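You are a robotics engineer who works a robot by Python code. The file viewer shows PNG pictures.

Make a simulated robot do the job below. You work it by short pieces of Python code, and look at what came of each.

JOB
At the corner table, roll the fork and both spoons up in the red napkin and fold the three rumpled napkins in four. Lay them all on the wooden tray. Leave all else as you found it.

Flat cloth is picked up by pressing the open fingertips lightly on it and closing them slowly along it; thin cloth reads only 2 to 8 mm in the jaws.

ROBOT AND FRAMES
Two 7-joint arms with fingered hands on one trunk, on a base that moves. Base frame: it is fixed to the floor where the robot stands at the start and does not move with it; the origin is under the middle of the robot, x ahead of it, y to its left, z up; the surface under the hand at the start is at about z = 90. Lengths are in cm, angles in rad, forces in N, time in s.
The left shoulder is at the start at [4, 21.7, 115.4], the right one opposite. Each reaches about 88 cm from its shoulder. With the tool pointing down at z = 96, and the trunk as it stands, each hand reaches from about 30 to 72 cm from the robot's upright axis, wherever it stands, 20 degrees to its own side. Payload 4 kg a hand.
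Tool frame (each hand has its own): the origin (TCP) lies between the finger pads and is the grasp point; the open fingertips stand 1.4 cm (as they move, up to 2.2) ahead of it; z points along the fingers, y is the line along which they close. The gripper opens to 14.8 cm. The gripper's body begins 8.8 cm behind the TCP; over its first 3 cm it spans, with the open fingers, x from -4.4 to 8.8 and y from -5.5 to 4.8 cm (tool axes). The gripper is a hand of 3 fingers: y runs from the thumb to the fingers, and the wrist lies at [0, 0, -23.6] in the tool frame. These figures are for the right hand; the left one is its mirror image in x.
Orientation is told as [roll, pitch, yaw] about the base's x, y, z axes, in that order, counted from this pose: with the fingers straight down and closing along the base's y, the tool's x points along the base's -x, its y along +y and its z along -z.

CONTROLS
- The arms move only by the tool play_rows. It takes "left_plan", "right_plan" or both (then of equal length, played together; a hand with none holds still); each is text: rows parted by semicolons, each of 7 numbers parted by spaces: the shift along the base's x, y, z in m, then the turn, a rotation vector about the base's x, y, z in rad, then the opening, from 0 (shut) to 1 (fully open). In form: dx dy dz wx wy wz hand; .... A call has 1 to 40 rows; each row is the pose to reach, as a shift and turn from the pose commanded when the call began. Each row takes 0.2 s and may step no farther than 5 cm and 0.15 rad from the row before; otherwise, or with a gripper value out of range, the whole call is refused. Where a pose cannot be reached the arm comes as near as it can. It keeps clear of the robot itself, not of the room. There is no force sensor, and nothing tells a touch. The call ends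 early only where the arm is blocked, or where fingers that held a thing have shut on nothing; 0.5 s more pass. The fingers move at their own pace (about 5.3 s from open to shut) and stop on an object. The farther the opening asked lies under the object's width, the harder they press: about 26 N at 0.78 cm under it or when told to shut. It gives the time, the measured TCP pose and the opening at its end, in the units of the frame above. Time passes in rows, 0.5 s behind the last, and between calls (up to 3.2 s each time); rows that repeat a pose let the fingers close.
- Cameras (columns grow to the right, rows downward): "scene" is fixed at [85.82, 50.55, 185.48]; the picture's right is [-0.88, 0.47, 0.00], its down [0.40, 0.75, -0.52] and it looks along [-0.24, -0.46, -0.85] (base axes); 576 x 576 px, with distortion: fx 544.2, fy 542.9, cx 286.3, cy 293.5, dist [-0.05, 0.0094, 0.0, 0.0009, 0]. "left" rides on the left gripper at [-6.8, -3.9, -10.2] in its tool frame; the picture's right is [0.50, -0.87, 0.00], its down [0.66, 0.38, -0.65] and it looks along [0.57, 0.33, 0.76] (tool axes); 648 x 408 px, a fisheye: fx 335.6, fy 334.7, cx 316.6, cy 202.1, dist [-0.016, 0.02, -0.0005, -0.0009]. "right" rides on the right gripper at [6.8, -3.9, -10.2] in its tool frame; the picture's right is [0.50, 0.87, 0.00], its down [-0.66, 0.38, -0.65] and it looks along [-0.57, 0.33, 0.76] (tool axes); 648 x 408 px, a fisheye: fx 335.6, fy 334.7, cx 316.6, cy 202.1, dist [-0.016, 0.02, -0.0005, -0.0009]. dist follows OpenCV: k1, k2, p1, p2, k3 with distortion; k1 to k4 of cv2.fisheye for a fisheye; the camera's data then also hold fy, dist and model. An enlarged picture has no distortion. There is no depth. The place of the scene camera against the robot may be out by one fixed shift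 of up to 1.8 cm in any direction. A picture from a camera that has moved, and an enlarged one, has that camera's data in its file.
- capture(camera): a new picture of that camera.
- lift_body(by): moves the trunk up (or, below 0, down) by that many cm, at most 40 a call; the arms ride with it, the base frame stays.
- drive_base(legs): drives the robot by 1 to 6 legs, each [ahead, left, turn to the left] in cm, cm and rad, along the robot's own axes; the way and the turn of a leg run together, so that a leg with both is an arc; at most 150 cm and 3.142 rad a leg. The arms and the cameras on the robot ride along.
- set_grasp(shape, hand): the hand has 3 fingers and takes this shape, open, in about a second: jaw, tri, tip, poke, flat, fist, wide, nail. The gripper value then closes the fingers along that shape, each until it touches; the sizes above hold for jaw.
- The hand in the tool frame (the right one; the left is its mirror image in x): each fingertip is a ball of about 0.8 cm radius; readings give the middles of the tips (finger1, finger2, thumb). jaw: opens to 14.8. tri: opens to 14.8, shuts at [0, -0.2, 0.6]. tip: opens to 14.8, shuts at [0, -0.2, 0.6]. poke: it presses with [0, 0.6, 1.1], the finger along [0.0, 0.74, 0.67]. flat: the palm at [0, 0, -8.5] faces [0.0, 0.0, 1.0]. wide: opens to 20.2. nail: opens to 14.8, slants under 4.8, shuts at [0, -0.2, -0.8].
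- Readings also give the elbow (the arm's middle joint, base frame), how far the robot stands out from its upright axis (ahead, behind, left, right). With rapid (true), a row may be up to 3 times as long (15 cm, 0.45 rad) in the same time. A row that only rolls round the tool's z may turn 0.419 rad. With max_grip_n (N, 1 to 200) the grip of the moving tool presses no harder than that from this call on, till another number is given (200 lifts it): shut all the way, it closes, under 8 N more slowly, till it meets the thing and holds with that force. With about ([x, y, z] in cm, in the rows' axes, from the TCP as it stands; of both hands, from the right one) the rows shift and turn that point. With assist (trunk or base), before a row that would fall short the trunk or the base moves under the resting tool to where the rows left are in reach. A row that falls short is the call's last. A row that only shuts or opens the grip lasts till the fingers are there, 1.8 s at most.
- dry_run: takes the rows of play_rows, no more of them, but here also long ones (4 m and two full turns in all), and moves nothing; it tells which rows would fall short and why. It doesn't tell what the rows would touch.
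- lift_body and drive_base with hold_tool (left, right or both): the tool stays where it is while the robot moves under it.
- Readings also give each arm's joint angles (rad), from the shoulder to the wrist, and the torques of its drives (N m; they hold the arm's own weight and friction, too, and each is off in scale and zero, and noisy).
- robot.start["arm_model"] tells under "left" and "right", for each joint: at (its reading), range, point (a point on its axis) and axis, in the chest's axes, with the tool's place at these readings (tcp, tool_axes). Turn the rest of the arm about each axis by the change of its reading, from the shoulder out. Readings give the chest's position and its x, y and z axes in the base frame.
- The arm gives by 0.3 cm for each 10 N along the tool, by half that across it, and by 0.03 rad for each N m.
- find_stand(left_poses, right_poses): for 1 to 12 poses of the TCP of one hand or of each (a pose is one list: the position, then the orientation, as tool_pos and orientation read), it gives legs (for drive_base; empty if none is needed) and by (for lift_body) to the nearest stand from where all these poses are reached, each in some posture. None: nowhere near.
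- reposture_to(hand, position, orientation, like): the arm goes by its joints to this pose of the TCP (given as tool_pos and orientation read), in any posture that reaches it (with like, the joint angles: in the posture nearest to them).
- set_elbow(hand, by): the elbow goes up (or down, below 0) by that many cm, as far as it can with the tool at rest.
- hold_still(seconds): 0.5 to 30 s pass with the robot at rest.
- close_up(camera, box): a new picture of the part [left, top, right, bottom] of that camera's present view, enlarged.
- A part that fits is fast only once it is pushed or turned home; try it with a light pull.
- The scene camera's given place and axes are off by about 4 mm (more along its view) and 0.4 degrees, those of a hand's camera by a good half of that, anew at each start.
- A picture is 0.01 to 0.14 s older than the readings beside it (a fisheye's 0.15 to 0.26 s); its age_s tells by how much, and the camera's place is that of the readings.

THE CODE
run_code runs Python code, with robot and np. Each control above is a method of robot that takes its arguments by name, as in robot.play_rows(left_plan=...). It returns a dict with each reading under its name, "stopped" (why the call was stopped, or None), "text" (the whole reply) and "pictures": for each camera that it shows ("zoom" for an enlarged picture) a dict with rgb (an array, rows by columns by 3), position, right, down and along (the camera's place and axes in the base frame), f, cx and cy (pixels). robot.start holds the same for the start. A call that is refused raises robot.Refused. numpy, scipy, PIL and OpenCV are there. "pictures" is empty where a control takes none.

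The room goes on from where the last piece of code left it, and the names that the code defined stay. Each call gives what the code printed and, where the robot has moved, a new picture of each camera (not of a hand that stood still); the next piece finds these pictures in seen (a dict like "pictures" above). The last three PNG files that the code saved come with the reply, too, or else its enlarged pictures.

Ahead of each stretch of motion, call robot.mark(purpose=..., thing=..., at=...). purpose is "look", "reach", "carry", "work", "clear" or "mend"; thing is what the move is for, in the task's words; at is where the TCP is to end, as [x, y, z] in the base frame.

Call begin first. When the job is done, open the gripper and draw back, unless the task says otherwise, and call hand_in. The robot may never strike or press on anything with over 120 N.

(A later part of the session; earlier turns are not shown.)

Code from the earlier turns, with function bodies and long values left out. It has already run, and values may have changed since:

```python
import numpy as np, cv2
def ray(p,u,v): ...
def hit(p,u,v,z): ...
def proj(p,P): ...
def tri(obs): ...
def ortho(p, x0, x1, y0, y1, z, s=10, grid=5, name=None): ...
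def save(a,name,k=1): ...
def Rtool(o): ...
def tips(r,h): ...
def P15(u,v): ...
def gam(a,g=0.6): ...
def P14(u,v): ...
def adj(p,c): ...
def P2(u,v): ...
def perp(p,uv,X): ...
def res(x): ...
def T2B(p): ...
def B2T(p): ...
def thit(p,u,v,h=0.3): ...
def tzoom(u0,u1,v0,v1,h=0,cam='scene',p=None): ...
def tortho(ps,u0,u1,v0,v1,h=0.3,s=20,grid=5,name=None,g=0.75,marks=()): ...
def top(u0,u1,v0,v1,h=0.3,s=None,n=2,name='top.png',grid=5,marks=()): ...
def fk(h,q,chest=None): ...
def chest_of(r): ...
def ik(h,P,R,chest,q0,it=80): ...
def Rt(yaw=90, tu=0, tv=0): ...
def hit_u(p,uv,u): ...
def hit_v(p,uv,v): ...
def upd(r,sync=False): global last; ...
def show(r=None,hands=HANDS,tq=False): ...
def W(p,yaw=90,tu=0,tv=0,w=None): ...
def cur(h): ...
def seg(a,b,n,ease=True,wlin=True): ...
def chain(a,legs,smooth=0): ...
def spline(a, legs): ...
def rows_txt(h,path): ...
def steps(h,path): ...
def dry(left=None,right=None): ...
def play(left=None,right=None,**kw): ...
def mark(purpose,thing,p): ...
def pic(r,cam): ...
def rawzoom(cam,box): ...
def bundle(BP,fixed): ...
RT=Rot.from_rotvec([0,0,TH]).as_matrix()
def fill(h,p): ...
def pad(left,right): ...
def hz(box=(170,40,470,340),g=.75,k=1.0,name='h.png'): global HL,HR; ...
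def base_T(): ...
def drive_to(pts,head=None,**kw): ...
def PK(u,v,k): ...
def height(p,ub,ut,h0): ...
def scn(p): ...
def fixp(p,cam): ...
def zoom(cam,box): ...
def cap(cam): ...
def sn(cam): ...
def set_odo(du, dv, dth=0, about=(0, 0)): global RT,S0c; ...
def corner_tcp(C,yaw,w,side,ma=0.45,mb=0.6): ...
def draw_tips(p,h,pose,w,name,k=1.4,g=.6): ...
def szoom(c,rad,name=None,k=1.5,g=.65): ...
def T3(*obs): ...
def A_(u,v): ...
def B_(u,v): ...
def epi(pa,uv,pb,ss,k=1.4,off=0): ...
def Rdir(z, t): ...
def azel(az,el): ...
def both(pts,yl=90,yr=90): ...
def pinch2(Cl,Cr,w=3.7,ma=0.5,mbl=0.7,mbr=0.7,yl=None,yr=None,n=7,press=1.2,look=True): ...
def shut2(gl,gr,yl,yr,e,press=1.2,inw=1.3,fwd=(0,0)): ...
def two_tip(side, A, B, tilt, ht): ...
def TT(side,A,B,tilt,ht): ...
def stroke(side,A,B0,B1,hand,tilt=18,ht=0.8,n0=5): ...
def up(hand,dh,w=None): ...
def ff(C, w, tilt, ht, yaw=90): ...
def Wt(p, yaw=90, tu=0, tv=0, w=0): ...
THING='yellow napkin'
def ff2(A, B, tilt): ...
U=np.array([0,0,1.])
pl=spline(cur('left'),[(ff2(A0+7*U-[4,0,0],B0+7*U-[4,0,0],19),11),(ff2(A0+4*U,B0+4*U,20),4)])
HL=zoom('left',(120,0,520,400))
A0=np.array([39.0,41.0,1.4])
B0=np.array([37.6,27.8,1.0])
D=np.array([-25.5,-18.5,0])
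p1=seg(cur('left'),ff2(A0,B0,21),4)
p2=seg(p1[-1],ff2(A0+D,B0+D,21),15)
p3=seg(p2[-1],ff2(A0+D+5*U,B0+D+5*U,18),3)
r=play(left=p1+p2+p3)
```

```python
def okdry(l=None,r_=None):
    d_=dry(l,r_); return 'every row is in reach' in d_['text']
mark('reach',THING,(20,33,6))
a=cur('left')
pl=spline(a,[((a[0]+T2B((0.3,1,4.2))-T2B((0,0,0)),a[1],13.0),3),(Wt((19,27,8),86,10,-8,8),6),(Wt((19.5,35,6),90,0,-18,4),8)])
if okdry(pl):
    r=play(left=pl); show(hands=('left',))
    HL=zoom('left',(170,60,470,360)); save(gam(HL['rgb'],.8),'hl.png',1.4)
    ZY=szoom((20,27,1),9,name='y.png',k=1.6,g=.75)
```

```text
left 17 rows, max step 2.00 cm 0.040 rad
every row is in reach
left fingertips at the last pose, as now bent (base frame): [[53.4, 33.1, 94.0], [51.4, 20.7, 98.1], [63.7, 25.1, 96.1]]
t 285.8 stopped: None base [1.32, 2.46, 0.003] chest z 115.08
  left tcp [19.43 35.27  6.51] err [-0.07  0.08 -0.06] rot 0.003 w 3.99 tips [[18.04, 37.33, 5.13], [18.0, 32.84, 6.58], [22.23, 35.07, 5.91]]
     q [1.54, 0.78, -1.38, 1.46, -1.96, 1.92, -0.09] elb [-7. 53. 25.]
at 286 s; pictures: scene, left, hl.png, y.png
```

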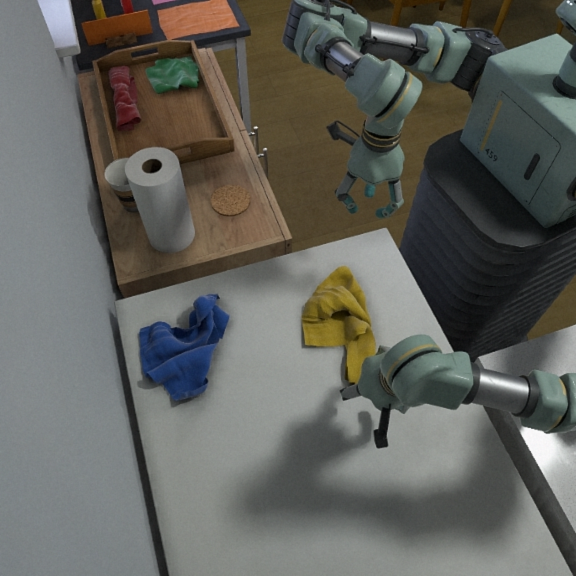

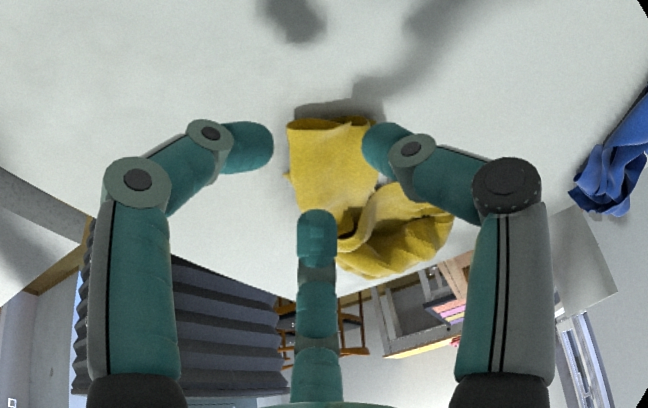

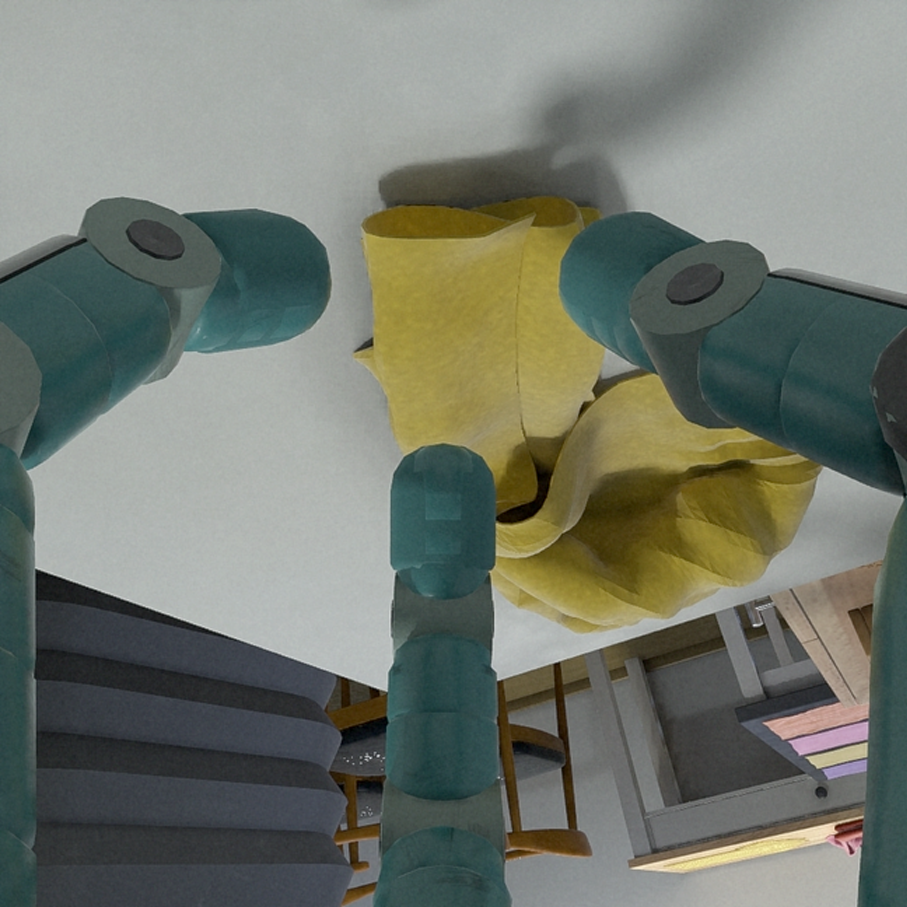

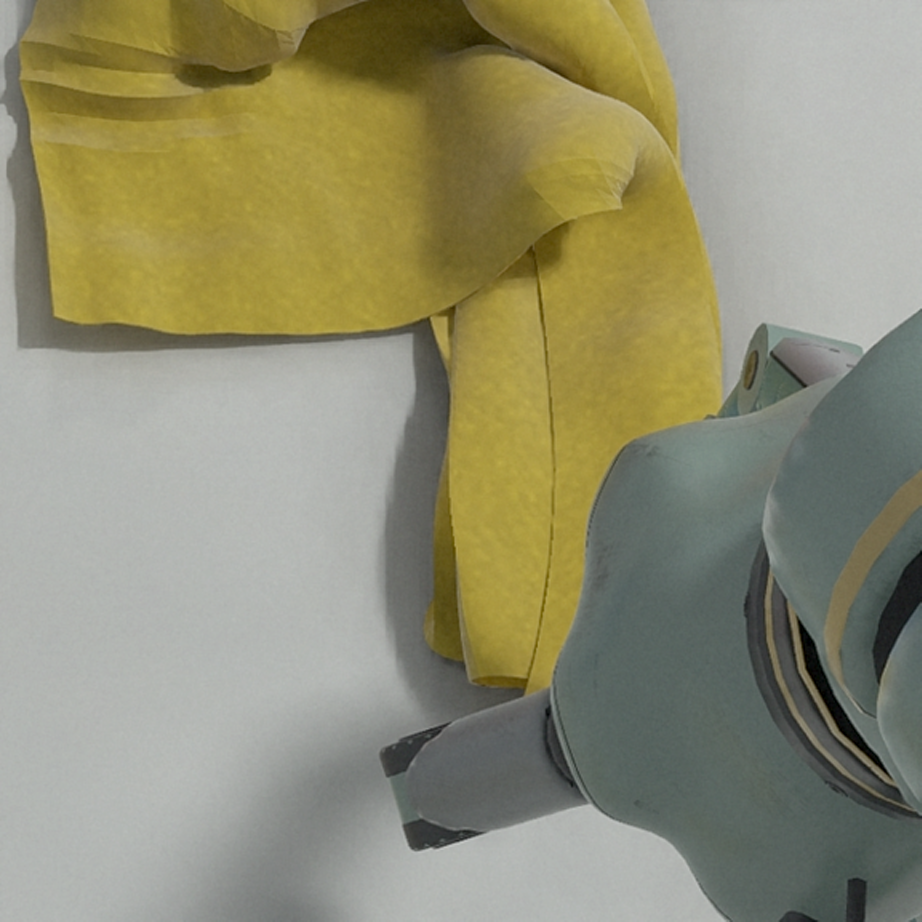

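```python
HL2=zoom('left',(270,95,390,215)); save(gam(HL2['rgb'],.9),'hl.png',1.4)
ZY2=szoom((20.5,31,1),4.5,name='y.png',k=1.6,g=.85)
```

```text
at 286 s; pictures: hl.png, y.png
```

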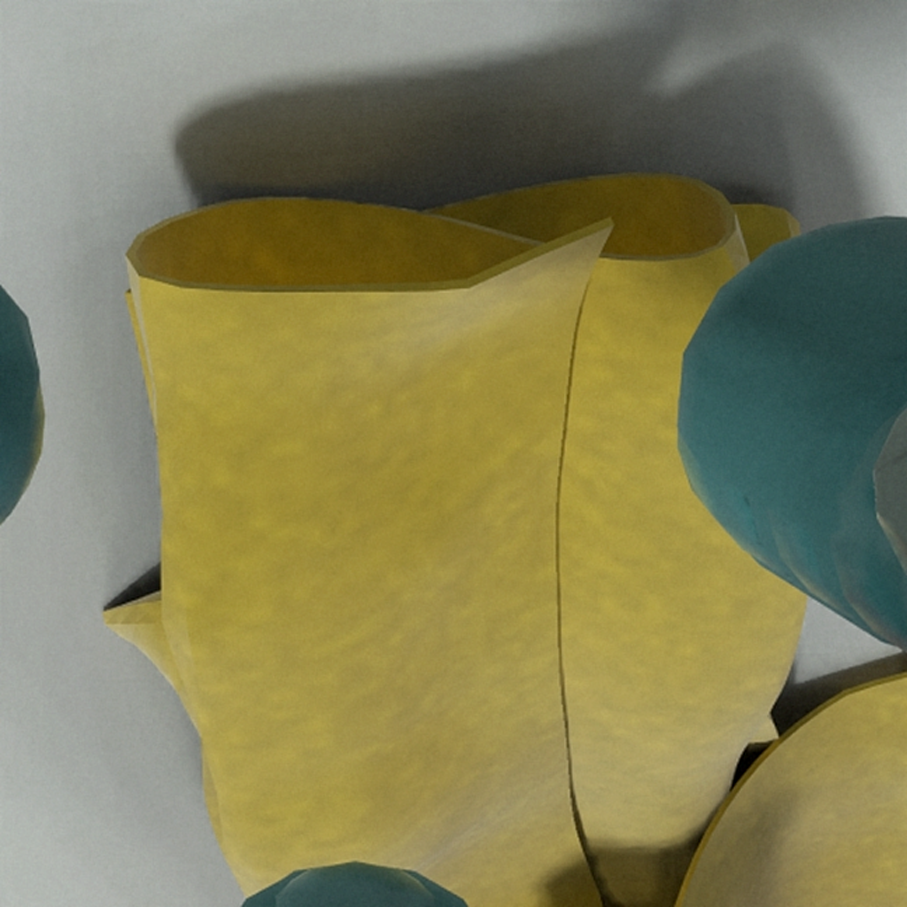

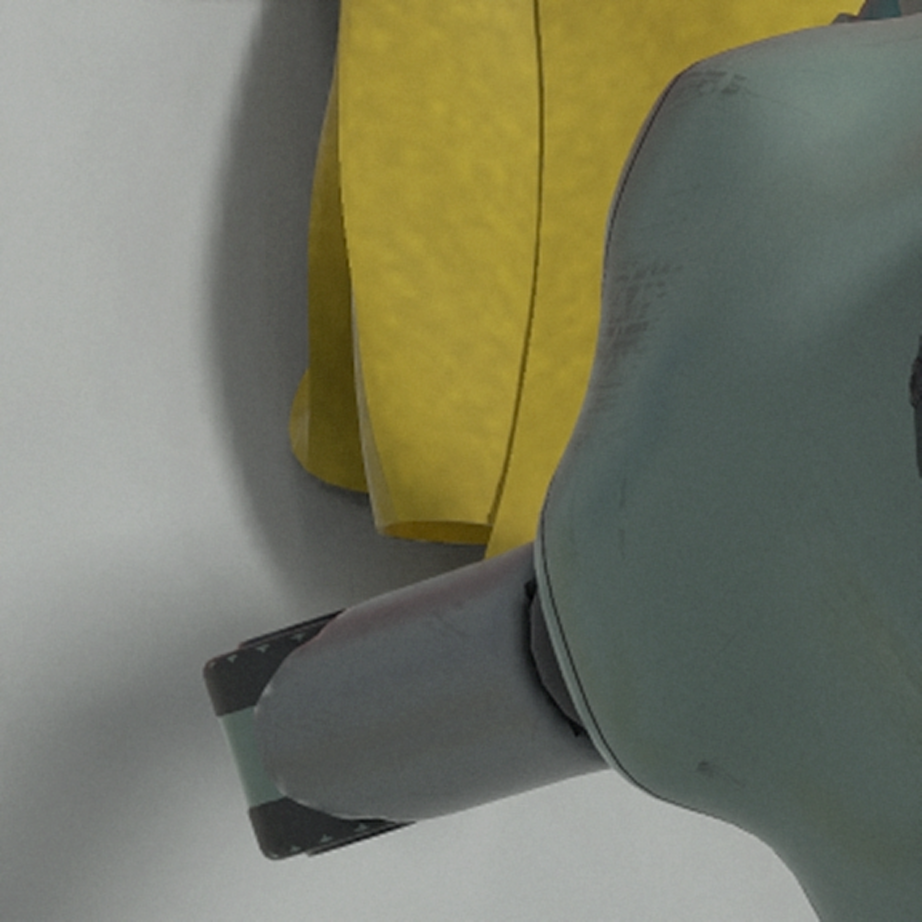

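```python
print(T3((HL2,*PK(733,225,1.4)),(ZY2,*PK(380,530,1.6))))
```

```text
(array([21.57, 31.47,  1.09]), array([0.01, 0.01]))
at 286 s; pictures: none, as the robot has not moved
```

```python
for hh in (1.0,1.3,1.6,1.9,2.2):
    X=thit(HL2,*PK(612,222,1.4),hh); print('Y2',hh,np.round(X,2),(proj(ZY2,T2B(X))[0]*1.6).round())
for hh in (1.0,1.4,1.8):
    print('near fold',hh,np.round(thit(HL2,*PK(128,255,1.4),hh),2),'hem 2cm in',np.round(thit(HL2,*PK(562,450,1.4),hh),2),(proj(ZY2,T2B(thit(HL2,*PK(562,450,1.4),hh)))[0]*1.6).round())
print(B2T(HL2['position']))
```

```text
Y2 1.0 [20.83 31.97  1.  ] [466. 557.]
Y2 1.3 [20.88 32.27  1.3 ] [476. 574.]
Y2 1.6 [20.94 32.56  1.6 ] [485. 591.]
Y2 1.9 [21.   32.86  1.9 ] [494. 608.]
Y2 2.2 [21.06 33.15  2.2 ] [504. 625.]
near fold 1.0 [17.78 33.86  1.  ] hem 2cm in [19.48 29.9   1.  ] [513. 334.]
near fold 1.4 [17.95 34.19  1.4 ] hem 2cm in [19.6  30.36  1.4 ] [524. 362.]
near fold 1.8 [18.12 34.53  1.8 ] hem 2cm in [19.71 30.82  1.8 ] [535. 390.]
[23.30545621 44.79771048 13.99937045]
at 286 s; pictures: none, as the robot has not moved
```

```python
print(np.round(thit(HL2,*PK(128,292,1.4),0.4),2),np.round(thit(HL2,*PK(105,610,1.4),0.3),2))
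A1=np.array([21.2,31.0]);B1=np.array([16.35,33.35])
pl=spline(cur('left'),[(TT(1,A1,B1,24,3.6),4),(TT(1,A1,B1,24,1.25),4)])
mark('reach',THING,(19,31,2.3))
if okdry(pl):
    r=play(left=pl); show(hands=('left',))
    HL=zoom('left',(220,60,420,260)); save(gam(HL['rgb'],.8),'hl.png',1.4)
```

```text
[17.32 33.04  0.4 ] [14.98 29.81  0.3 ]
left 8 rows, max step 1.61 cm 0.054 rad
every row is in reach
left fingertips at the last pose, as now bent (base frame): [[53.0, 24.9, 91.4], [52.7, 20.4, 93.1], [56.9, 22.1, 91.4]]
t 287.9 stopped: None base [1.32, 2.46, 0.003] chest z 115.08
  left tcp [18.23 31.09  2.41] err [-0.03 -0.02 -0.02] rot 0.003 w 4.59 tips [[16.19, 33.26, 1.23], [16.83, 28.34, 3.19], [21.12, 30.93, 1.21]]
     q [1.47, 0.68, -1.41, 1.36, -1.9, 1.97, -0.04] elb [-4. 50. 23.]
at 288 s; pictures: scene, left, hl.png
```

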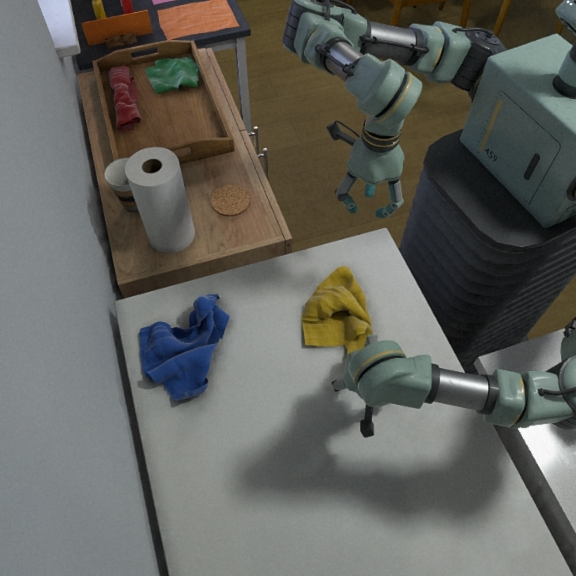

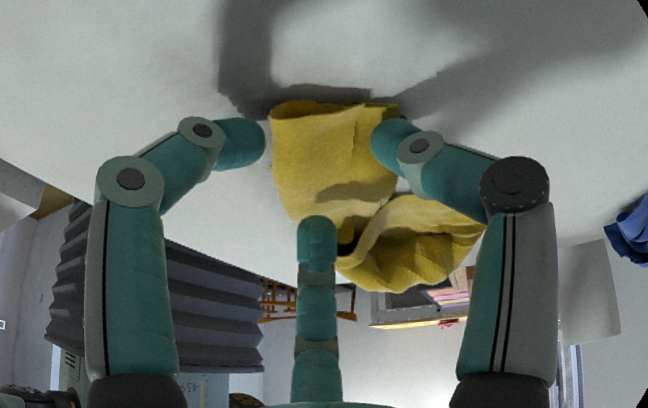

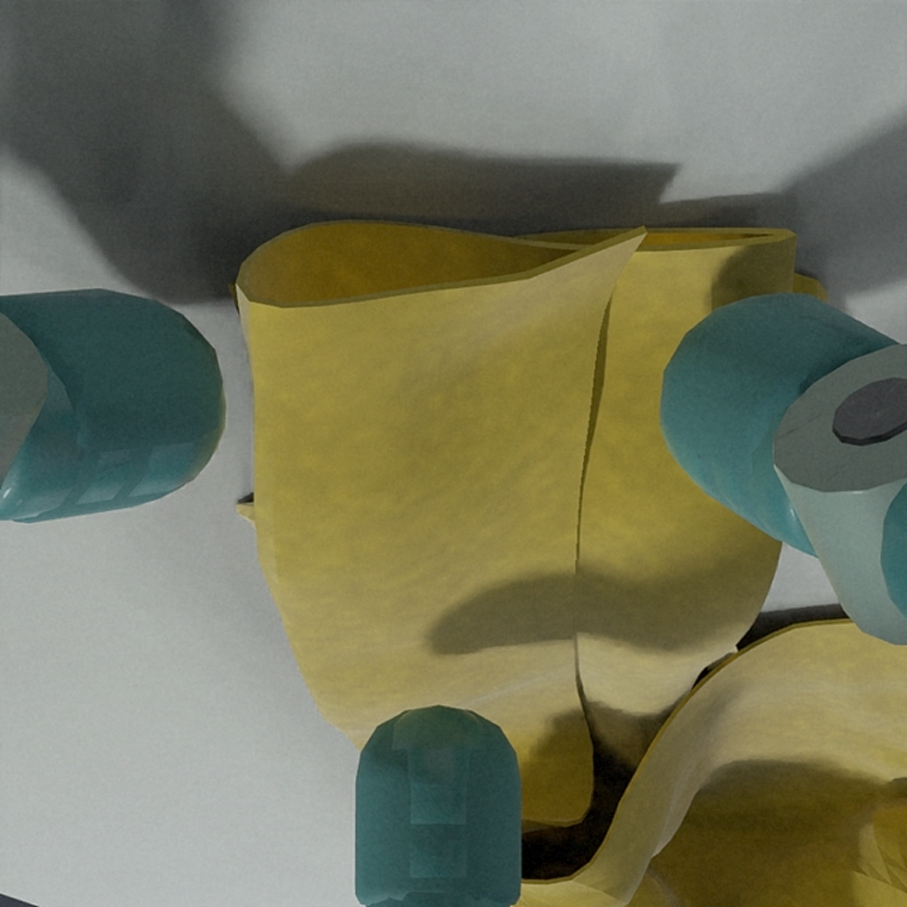

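```python
for nm,px,hh in [('corner',(645,230),.8),('hem',(595,400),.7),('hem2',(578,560),.8),('nearfold',(240,285),.9),('farfold',(795,235),.5),('farfold2',(783,545),.5),('endhem',(480,285),.8)]:
    print(nm,np.round(thit(HL,*PK(*px,1.4),hh),2))
```

```text
corner [20.92 32.89  0.8 ]
hem [19.75 30.78  0.7 ]
hem2 [18.56 28.07  0.8 ]
nearfold [17.76 33.84  0.9 ]
farfold [21.93 31.96  0.5 ]
farfold2 [20.65 26.84  0.5 ]
endhem [19.48 32.86  0.8 ]
at 288 s; pictures: none, as the robot has not moved
```

```python
A2=np.array([20.95,29.8]);B2=np.array([19.55,31.85]);B3=np.array([16.1,33.85])
mark('work',THING,(17.5,30,2))
p1=spline(cur('left'),[(TT(1,A1,B1+[.5,-.3],24,2.6),2),(TT(1,A2,B2,24,2.6),6)])
p1=p1+seg(p1[-1],TT(1,A2,B2,24,0.92),4)
if okdry(p1):
    r=play(left=p1,max_grip_n=15); show(hands=('left',),tq=True)
    HL=zoom('left',(220,60,420,260)); save(gam(HL['rgb'],.8),'hl.png',1.4)
```

```text
left 12 rows, max step 0.86 cm 0.089 rad
every row is in reach
left fingertips at the last pose, as now bent (base frame): [[55.8, 24.8, 90.7], [53.1, 20.6, 92.6], [58.1, 19.9, 90.7]]
t 290.8 stopped: None base [1.32, 2.46, 0.003] chest z 115.08
  left tcp [19.92 30.53  1.82] err [ 0.01 -0.06  0.06] rot 0.003 w 1.23 tips [[19.59, 31.59, 1.02], [18.63, 29.72, 1.82], [20.86, 29.8, 1.06]]
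     q [1.59, 0.48, -1.66, 1.06, -1.9, 2.13, -0.75] elb [ 1. 44. 25.] ('tq', [19.91, -0.62, 5.49, 0.32, 0.2, 0.22, -0.07])
at 291 s; pictures: scene, left, hl.png
```

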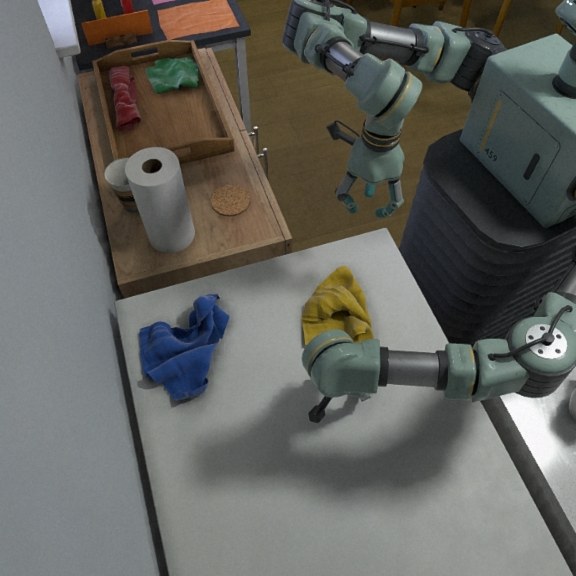

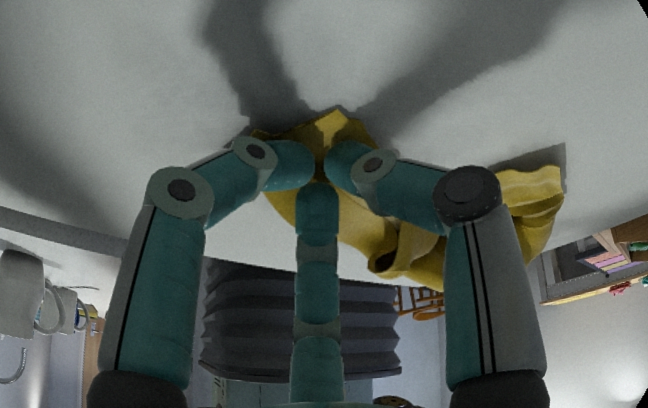

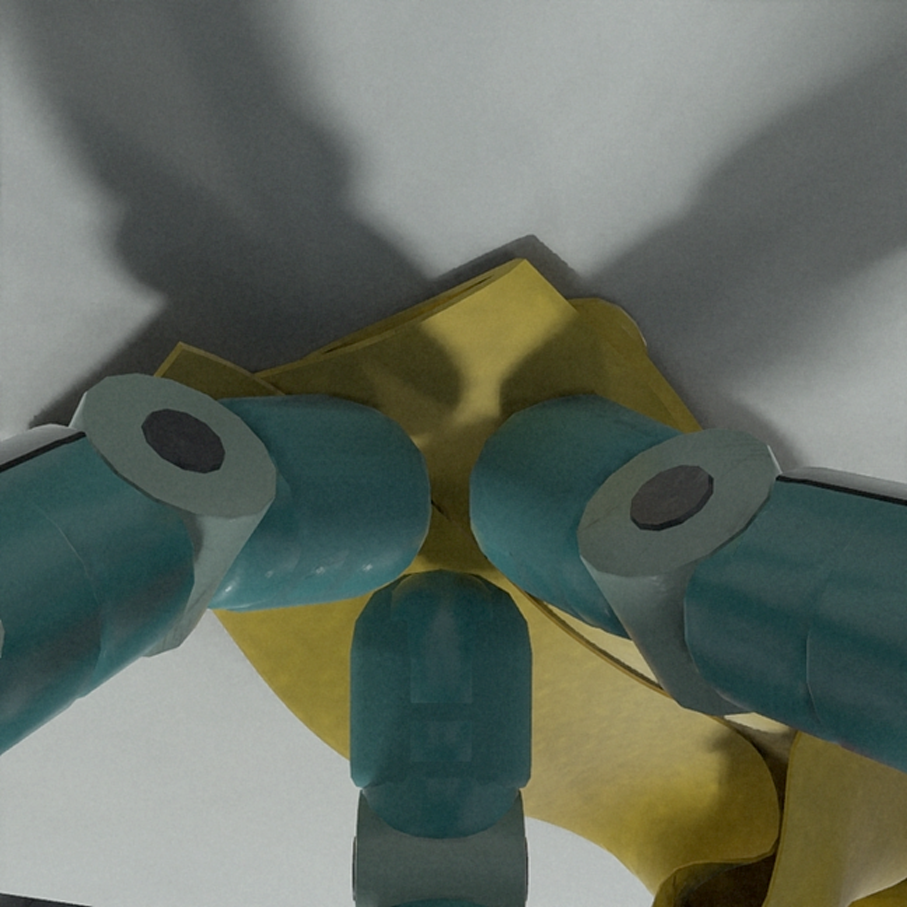

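```python
for nm,px,hh in [('corner',(180,345),.6),('hem',(265,385),.4),('hem2',(435,505),.4),('hem3',(600,650),.7),('farfold',(525,260),.4),('near',(215,612),.8),('near2',(345,755),.8)]:
    print(nm,np.round(thit(HL,*PK(*px,1.4),hh),2))
print(B2T(HL['position']))
for X in [(19.59,31.59,0.25),(20.86,29.8,0.25),(19.59,31.59,1.02),(20.86,29.8,1.06)]:
    print(X,(proj(HL,T2B(X))[0]*1.4).round())
```

```text
corner [20.28 33.35  0.6 ]
hem [19.92 32.38  0.4 ]
hem2 [19.06 29.94  0.4 ]
hem3 [17.78 26.65  0.7 ]
farfold [22.55 31.45  0.4 ]
near [16.28 31.07  0.8 ]
near2 [13.18 27.51  0.8 ]
[29.23545578 36.85834096  7.82019716]
(19.59, 31.59, 0.25) [323. 417.]
(20.86, 29.8, 0.25) [554. 414.]
(19.59, 31.59, 1.02) [320. 486.]
(20.86, 29.8, 1.06) [557. 487.]
at 291 s; pictures: none, as the robot has not moved
```

```python
p2=[TT(1,A2,B2+(B3-B2)*s,24,0.92) for s in np.linspace(0,1,12)[1:]]
if okdry(p2):
    r=play(left=p2); show(hands=('left',),tq=True)
    HL=zoom('left',(190,50,430,290)); save(gam(HL['rgb'],.8),'hl.png',1.4)
```

```text
left 11 rows, max step 0.22 cm 0.056 rad
every row is in reach
left fingertips at the last pose, as now bent (base frame): [[53.2, 23.4, 91.5], [52.5, 21.4, 92.3], [54.7, 21.8, 91.6]]
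t 293.7 stopped: None base [1.32, 2.46, 0.003] chest z 115.08
  left tcp [17.6  30.76  2.2 ] err [-0.01  0.02 -0.01] rot 0.008 w 5.1 tips [[16.49, 33.09, 1.2], [15.93, 28.71, 2.88], [20.75, 29.85, 1.09]]
     q [1.52, 0.63, -1.52, 1.31, -1.88, 2.03, -0.32] elb [-3. 49. 24.] ('tq', [18.42, -0.45, 6.36, 0.95, 0.33, 0.22, -0.07])
at 294 s; pictures: scene, left, hl.png
```

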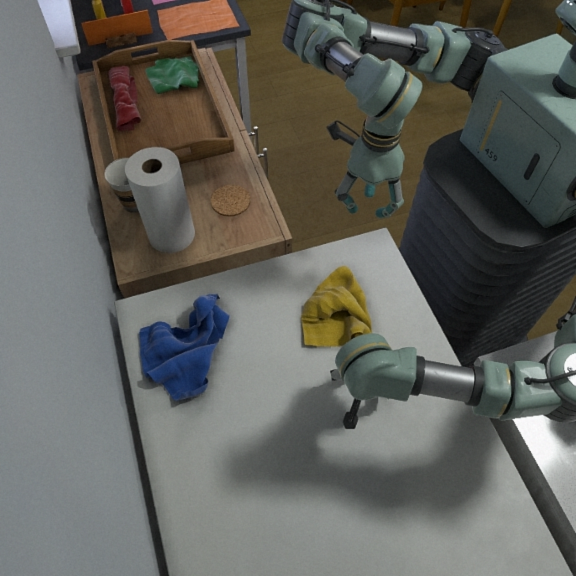

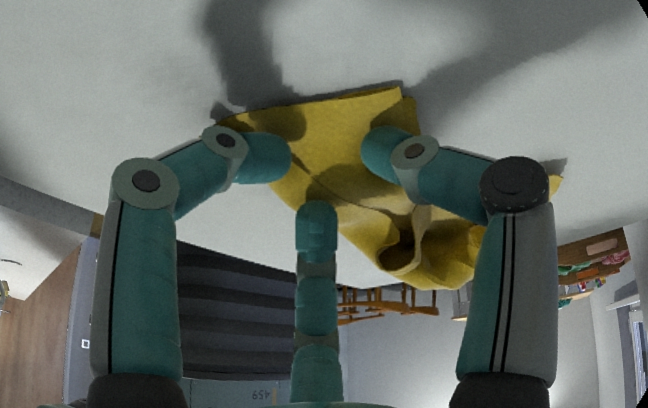

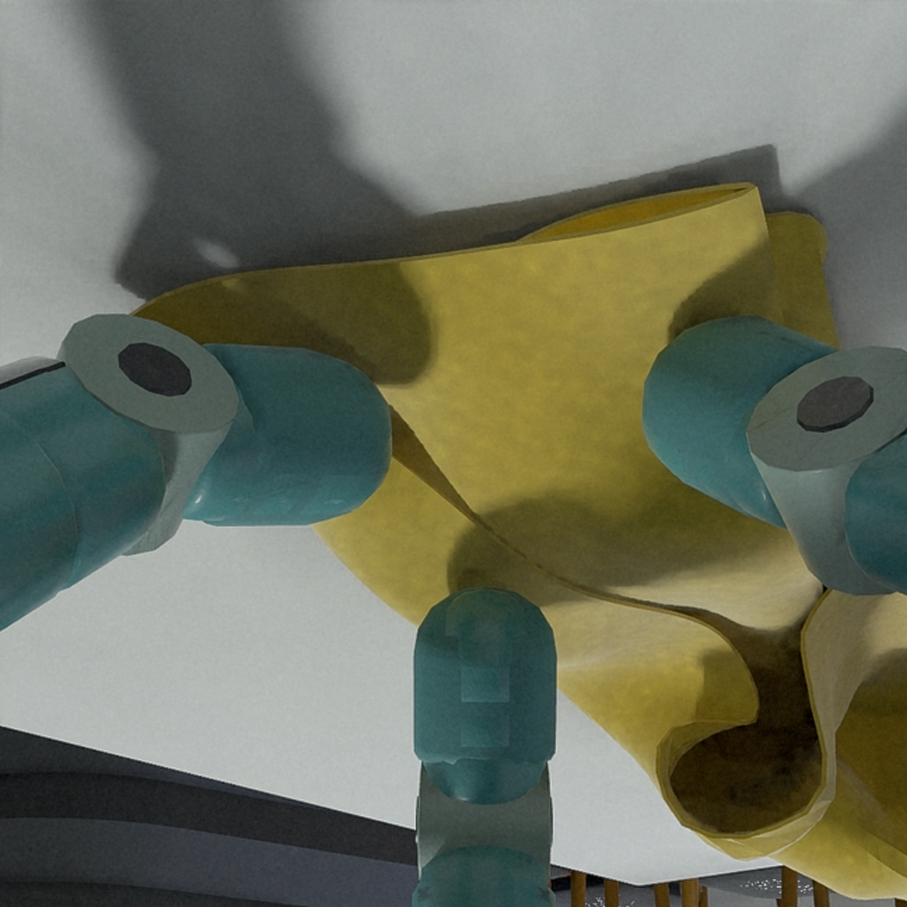

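```python
B4=np.array([14.3,34.7])
p2=[TT(1,A2,B3+(B4-B3)*s,24,0.88) for s in np.linspace(0,1,6)[1:]]
p3=spline(p2[-1],[(TT(1,A2,B4,24,2.8),2),(TT(1,(19.0,32.6),(14.2,35.0),20,4.5),5)])
if okdry(p2+p3):
    r=play(left=p2+[p2[-1]]+p3); show(hands=('left',),tq=True)
    HL=zoom('left',(190,50,430,290)); save(gam(HL['rgb'],.8),'hl.png',1.4)
    ZY=szoom((18,29,1),10,name='y.png',k=1.6,g=.75)
```

```text
left 12 rows, max step 1.14 cm 0.037 rad
every row is in reach
left fingertips at the last pose, as now bent (base frame): [[51.4, 26.5, 94.9], [51.1, 22.7, 95.9], [55.0, 24.0, 94.7]]
t 297.5 stopped: None base [1.32, 2.46, 0.003] chest z 115.27
  left tcp [15.99 32.71  5.58] err [-0.05  0.02 -0.01] rot 0.002 w 4.65 tips [[14.2, 34.98, 4.58], [14.66, 30.03, 6.13], [18.88, 32.6, 4.59]]
     q [1.53, 0.75, -1.4, 1.49, -1.95, 2.04, -0.01] elb [-6. 52. 25.] ('tq', [17.68, 0.51, 6.91, 1.46, 0.18, 0.13, 0.0])
at 298 s; pictures: scene, left, hl.png, y.png
```

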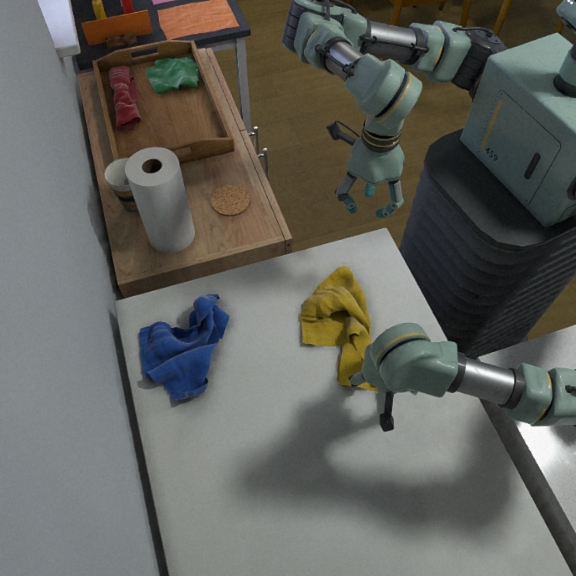

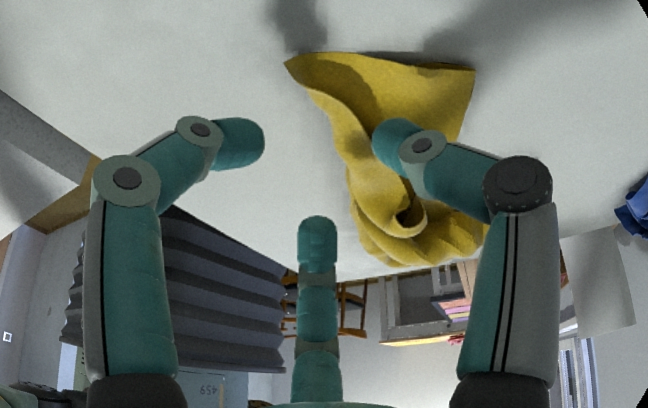

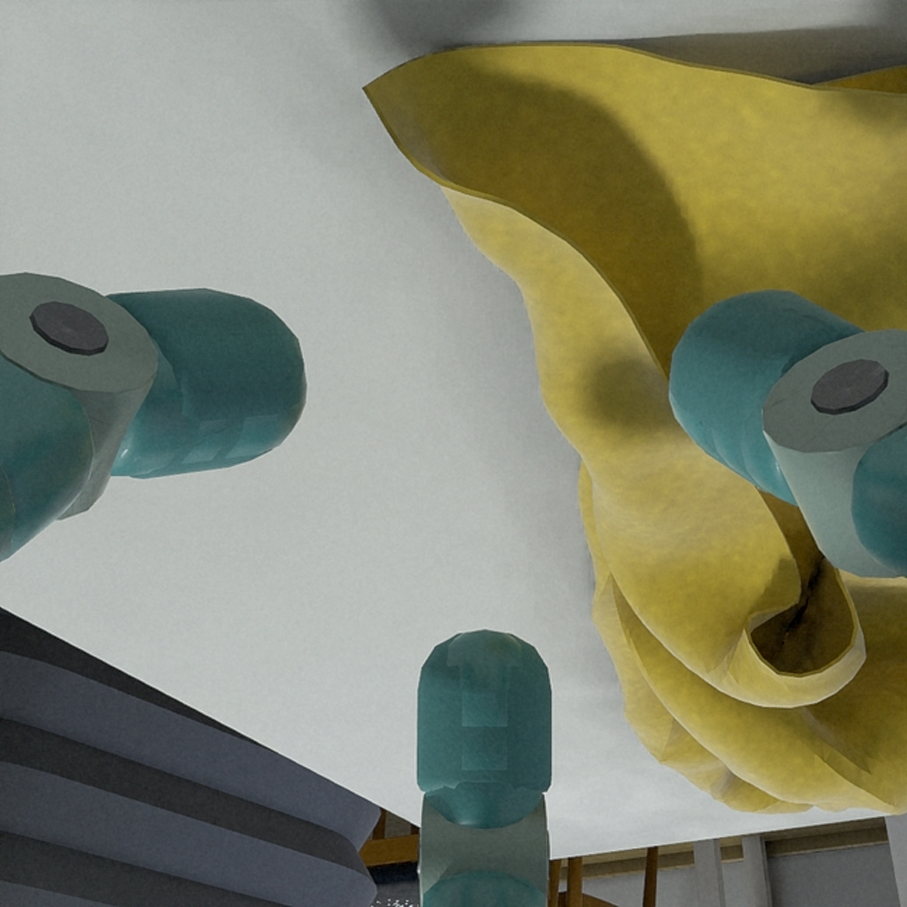

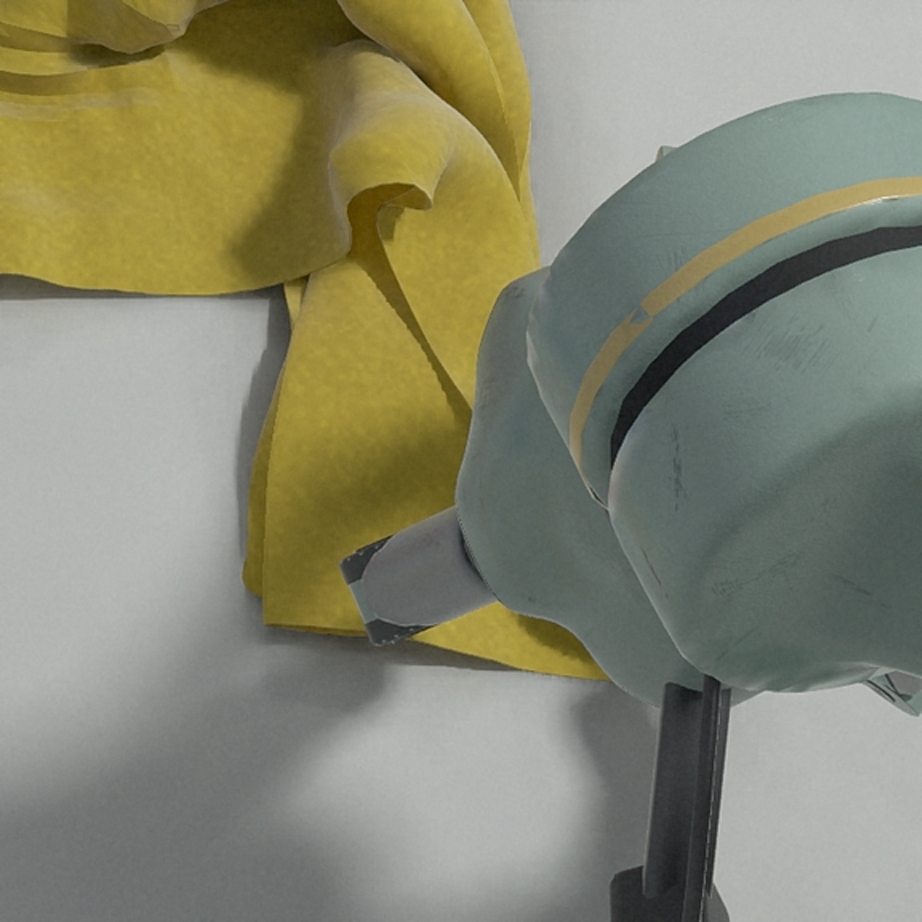

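```python
p=cap('right'); uv=proj(p,T2B((15,35,1)))[0]; print(uv)
HR=zoom('right',(uv[0]-45,uv[1]-45,uv[0]+45,uv[1]+45)); save(gam(HR['rgb'],.7),'hr.png',1.4)
epi(HL,PK(363,88,1.4),HR,np.arange(10,15,0.7))
for nm,px,hh in [('touch',(500,42),.1),('touch2',(620,45),.2),('hem',(440,183),1.2),('hem',(575,243),1.6)]:
    print(nm,np.round(thit(HL,*PK(*px,1.4),hh),2))
print(np.round(thit(ZY,*PK(600,680,1.6),.1),2),np.round(thit(ZY,*PK(530,672,1.6),.1),2),np.round(thit(ZY,*PK(265,625,1.6),.7),2))
```

```text
[172.90499693 234.03159687]
    [17.3 37.4  4.4] [212. 647.]
    [17.  37.1  3.9] [251. 610.]
    [16.8 36.7  3.3] [288. 573.]
    [16.5 36.4  2.7] [326. 537.]
    [16.3 36.   2.2] [362. 502.]
    [16.  35.7  1.6] [398. 467.]
    [15.8 35.3  1.1] [434. 432.]
    [15.5 35.   0.5] [469. 398.]
touch [17.17 34.55  0.1 ]
touch2 [18.46 33.93  0.2 ]
hem [15.98 33.84  1.2 ]
hem [17.24 32.53  1.6 ]
[16.84 34.37  0.1 ] [18.2  33.73  0.1 ] [23.34 31.14  0.7 ]
at 298 s; pictures: hr.png
```

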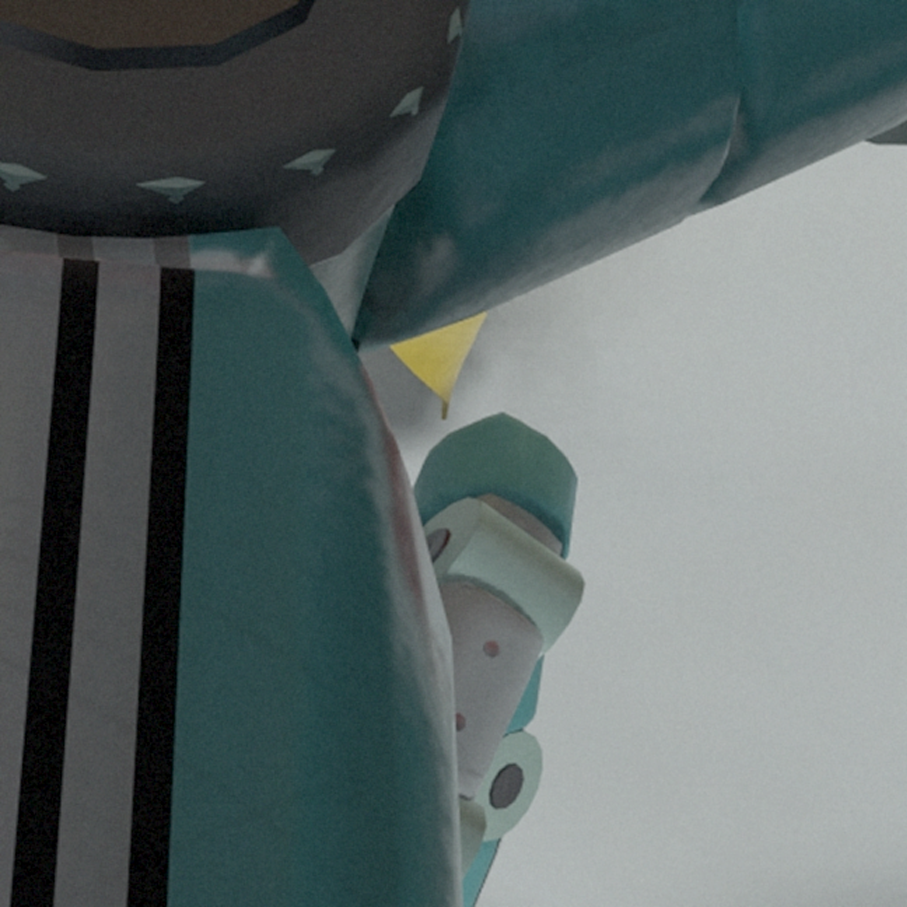

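```python
ZY=szoom((22,22,1),8)
top(16,30,10,28,0.5,n=2,name='top.png',grid=1)
A5=np.array([17.7,33.4]);B5=np.array([14.2,35.15])
pl=spline(cur('left'),[(TT(1,A5+[.25,0],B5+[.25,0],9,2.6),4),(TT(1,A5,B5,7,0.8),4)])
print(pl[-1][2]); okdry(pl)
```

```text
2.9184805705753205
left 8 rows, max step 0.65 cm 0.048 rad
every row is in reach
left fingertips at the last pose, as now bent (base frame): [[50.7, 27.9, 90.9], [50.2, 22.9, 91.5], [54.9, 24.9, 90.9]]
at 298 s; pictures: scene, top.png
```

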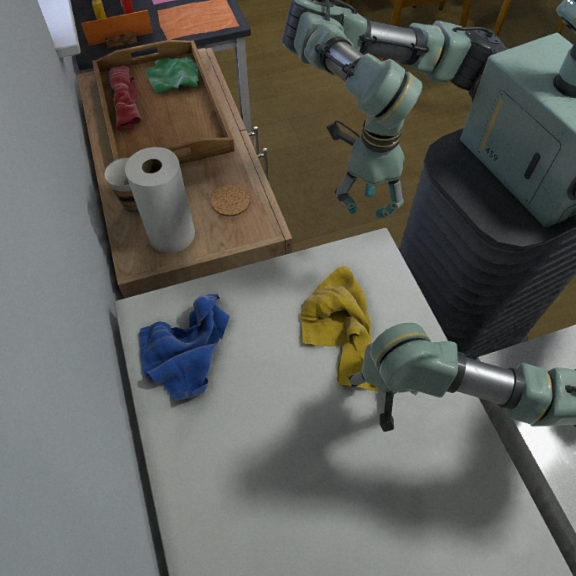

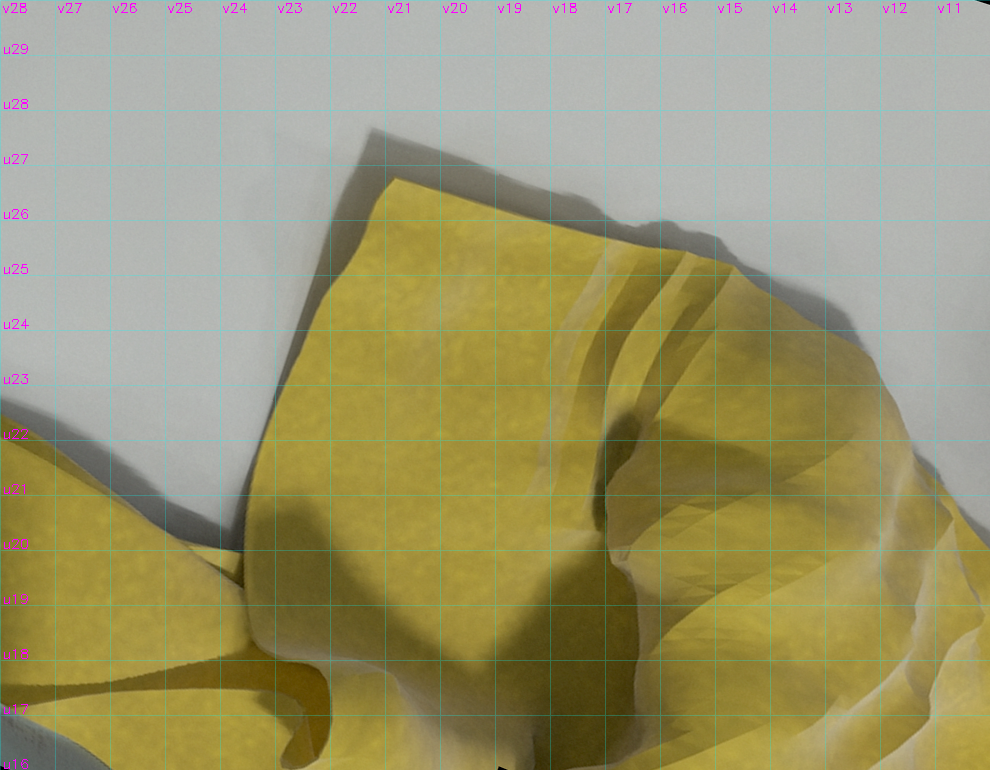

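```python
Y1=np.array([26.8,21.05]); nb=azel(205,0)[:2]; C1=Y1+nb*3.25
print(C1)
pl=spline(cur('left'),[(TT(1,A5+[.25,0],B5+[.25,0],9,2.6),7),(TT(1,A5,B5,7,0.8),5)])
pr=spline(cur('right'),[(ff(C1-[3,4],4.0,12,8,110),8),(ff(C1,4.0,13,4.0,115),4)])
mark('reach',THING,(16.5,33.2,1.5))
d_=dry(pl+[pl[-1]]*4,pr+seg(pr[-1],ff(C1,4.0,13,0.65,115),4))
if 'every row is in reach' in d_['text']:
    r=play(pl,pr); show(); hz((190,50,450,310),g=.8)
```

```text
[23.85449969 19.67649065]
left 16 rows, max step 0.39 cm 0.027 rad
right 16 rows, max step 2.76 cm 0.050 rad
every row is in reach
left fingertips at the last pose, as now bent (base frame): [[50.7, 27.9, 90.9], [50.2, 22.9, 91.5], [54.9, 24.9, 90.9]]
right fingertips at the last pose, as now bent (base frame): [[58.7, 8.2, 90.8], [57.4, 12.8, 90.8], [61.9, 11.6, 91.7]]
t 300.6 stopped: None base [1.32, 2.46, 0.003] chest z 115.27
  left tcp [15.41 33.34  1.56] err [-0.07  0.    0.03] rot 0.005 w 2.91 tips [[14.05, 35.12, 0.91], [14.4, 31.36, 1.25], [17.61, 33.43, 0.83]]
     q [1.5, 0.76, -1.46, 1.68, -2.14, 1.96, 0.18] elb [-6. 53. 24.] 
  right tcp [24.96 20.22  4.84] err [-0.01  0.03 -0.06] rot 0.004 w 3.81 tips [[24.85, 17.55, 3.94], [22.78, 21.91, 3.98], [27.4, 21.39, 4.8]]
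     q [1.66, 0.01, -1.62, 1.25, -2.18, 1.7, 0.46] elb [12. -9. 28.]
at 301 s; pictures: scene, right, left, h.png
```

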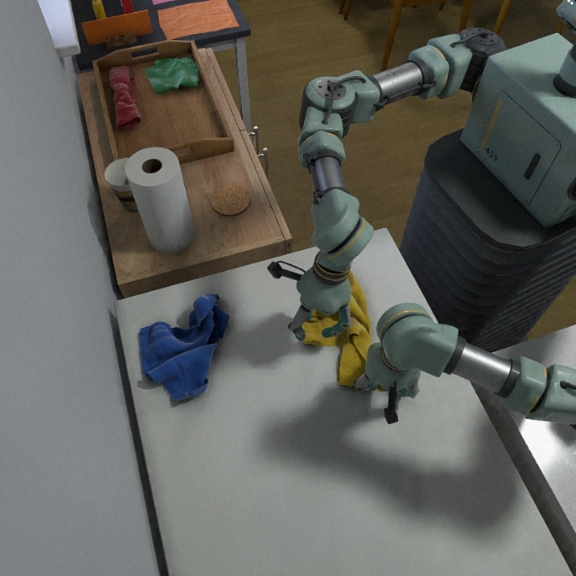

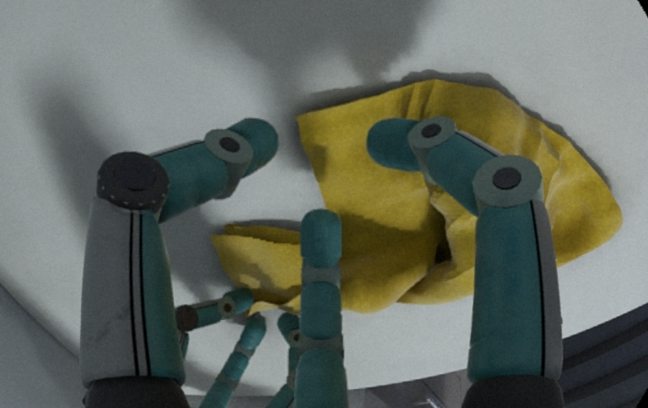

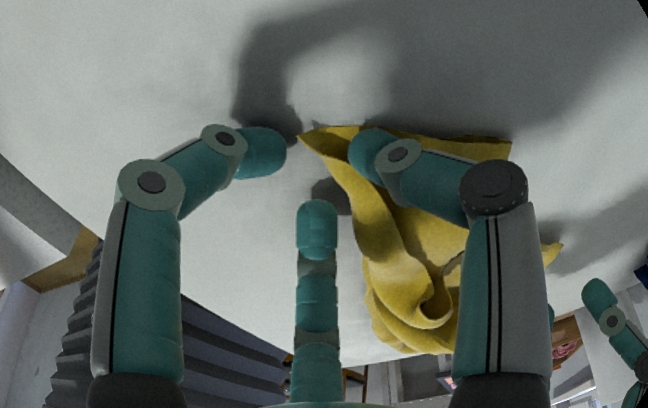

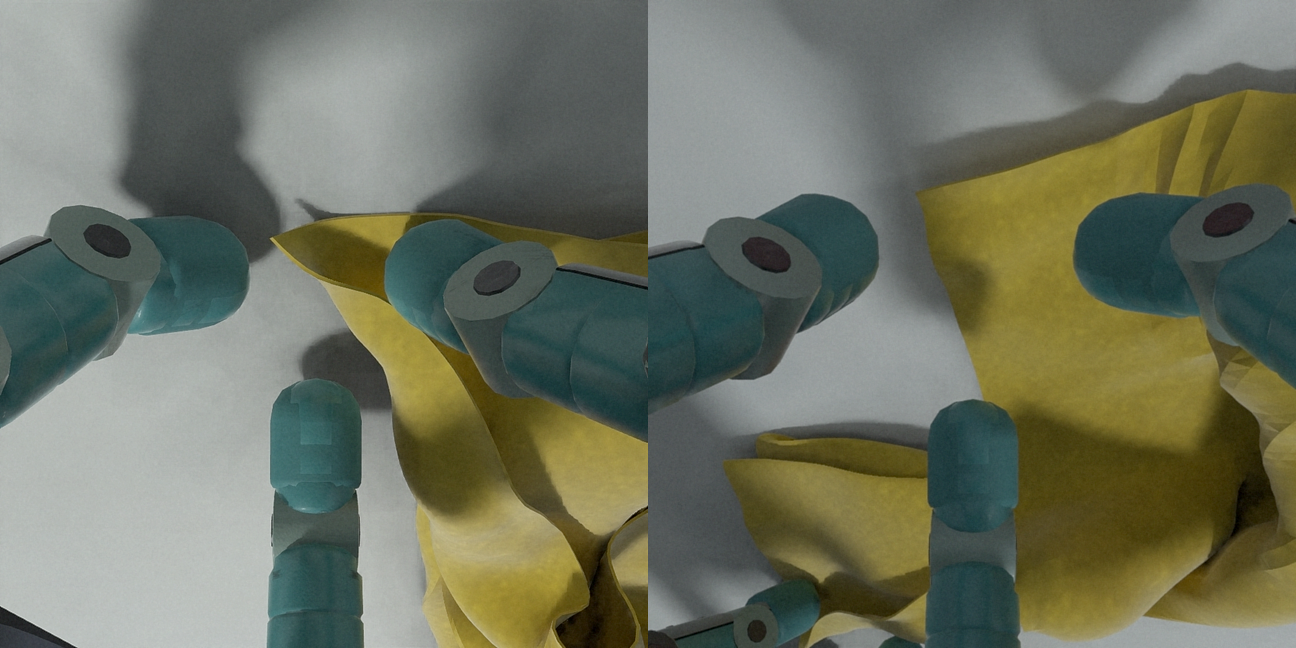

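```python
for nm,px,hh in [('Y1',(918-648,193),.8),('farhem',(1160-648,115),.6),('lefthem',(978-648,395),.3)]:
    print(nm,np.round(thit(HR,*px,hh),2))
a=cur('left'); th=np.array([17.65,33.42,0.8]); thumb_dir=-(RT.T@a[1])[:,1]; zt=(RT.T@a[1])[:,2]
b=(T2B(th-0.8*thumb_dir-0.6*zt),a[1],0)
pl=[(a[0]+(b[0]-a[0])*s,a[1],0) for s in np.linspace(0,1,7)[1:]]; pl+= [pl[-1]]*2
pr=seg(cur('right'),ff(C1,4.0,13,0.62,115),5); pr+=[pr[-1]]*3
r=play(pl,pr,max_grip_n=7); show(tq=True); hz((190,50,450,310),g=.8)
```

```text
Y1 [26.86 21.2   0.8 ]
farhem [25.64 16.25  0.6 ]
lefthem [21.65 23.23  0.3 ]
t 302.7 stopped: None base [1.32, 2.46, 0.003] chest z 115.27
  left tcp [16.89 33.5   1.6 ] err [0.   0.06 0.16] rot 0.004 w 0.0 tips [[16.32, 33.86, 0.85], [16.52, 32.74, 0.72], [17.73, 33.48, 0.78]]
     q [1.51, 0.74, -1.47, 1.61, -2.13, 1.95, 0.14] elb [-5. 52. 24.] ('tq', [15.06, -0.04, 6.08, 1.5, 0.16, -0.09, 0.0])
  right tcp [24.93 20.3   1.73] err [-0.03  0.11  0.21] rot 0.005 w 3.93 tips [[24.93, 17.64, 0.96], [22.76, 21.99, 0.88], [27.38, 21.46, 1.69]]
     q [1.61, 0.01, -1.64, 1.25, -2.2, 1.66, 0.49] elb [12. -9. 26.] ('tq', [12.82, 1.37, 6.08, 0.25, -0.35, -0.24, -0.03])
at 303 s; pictures: scene, right, left, h.png
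```

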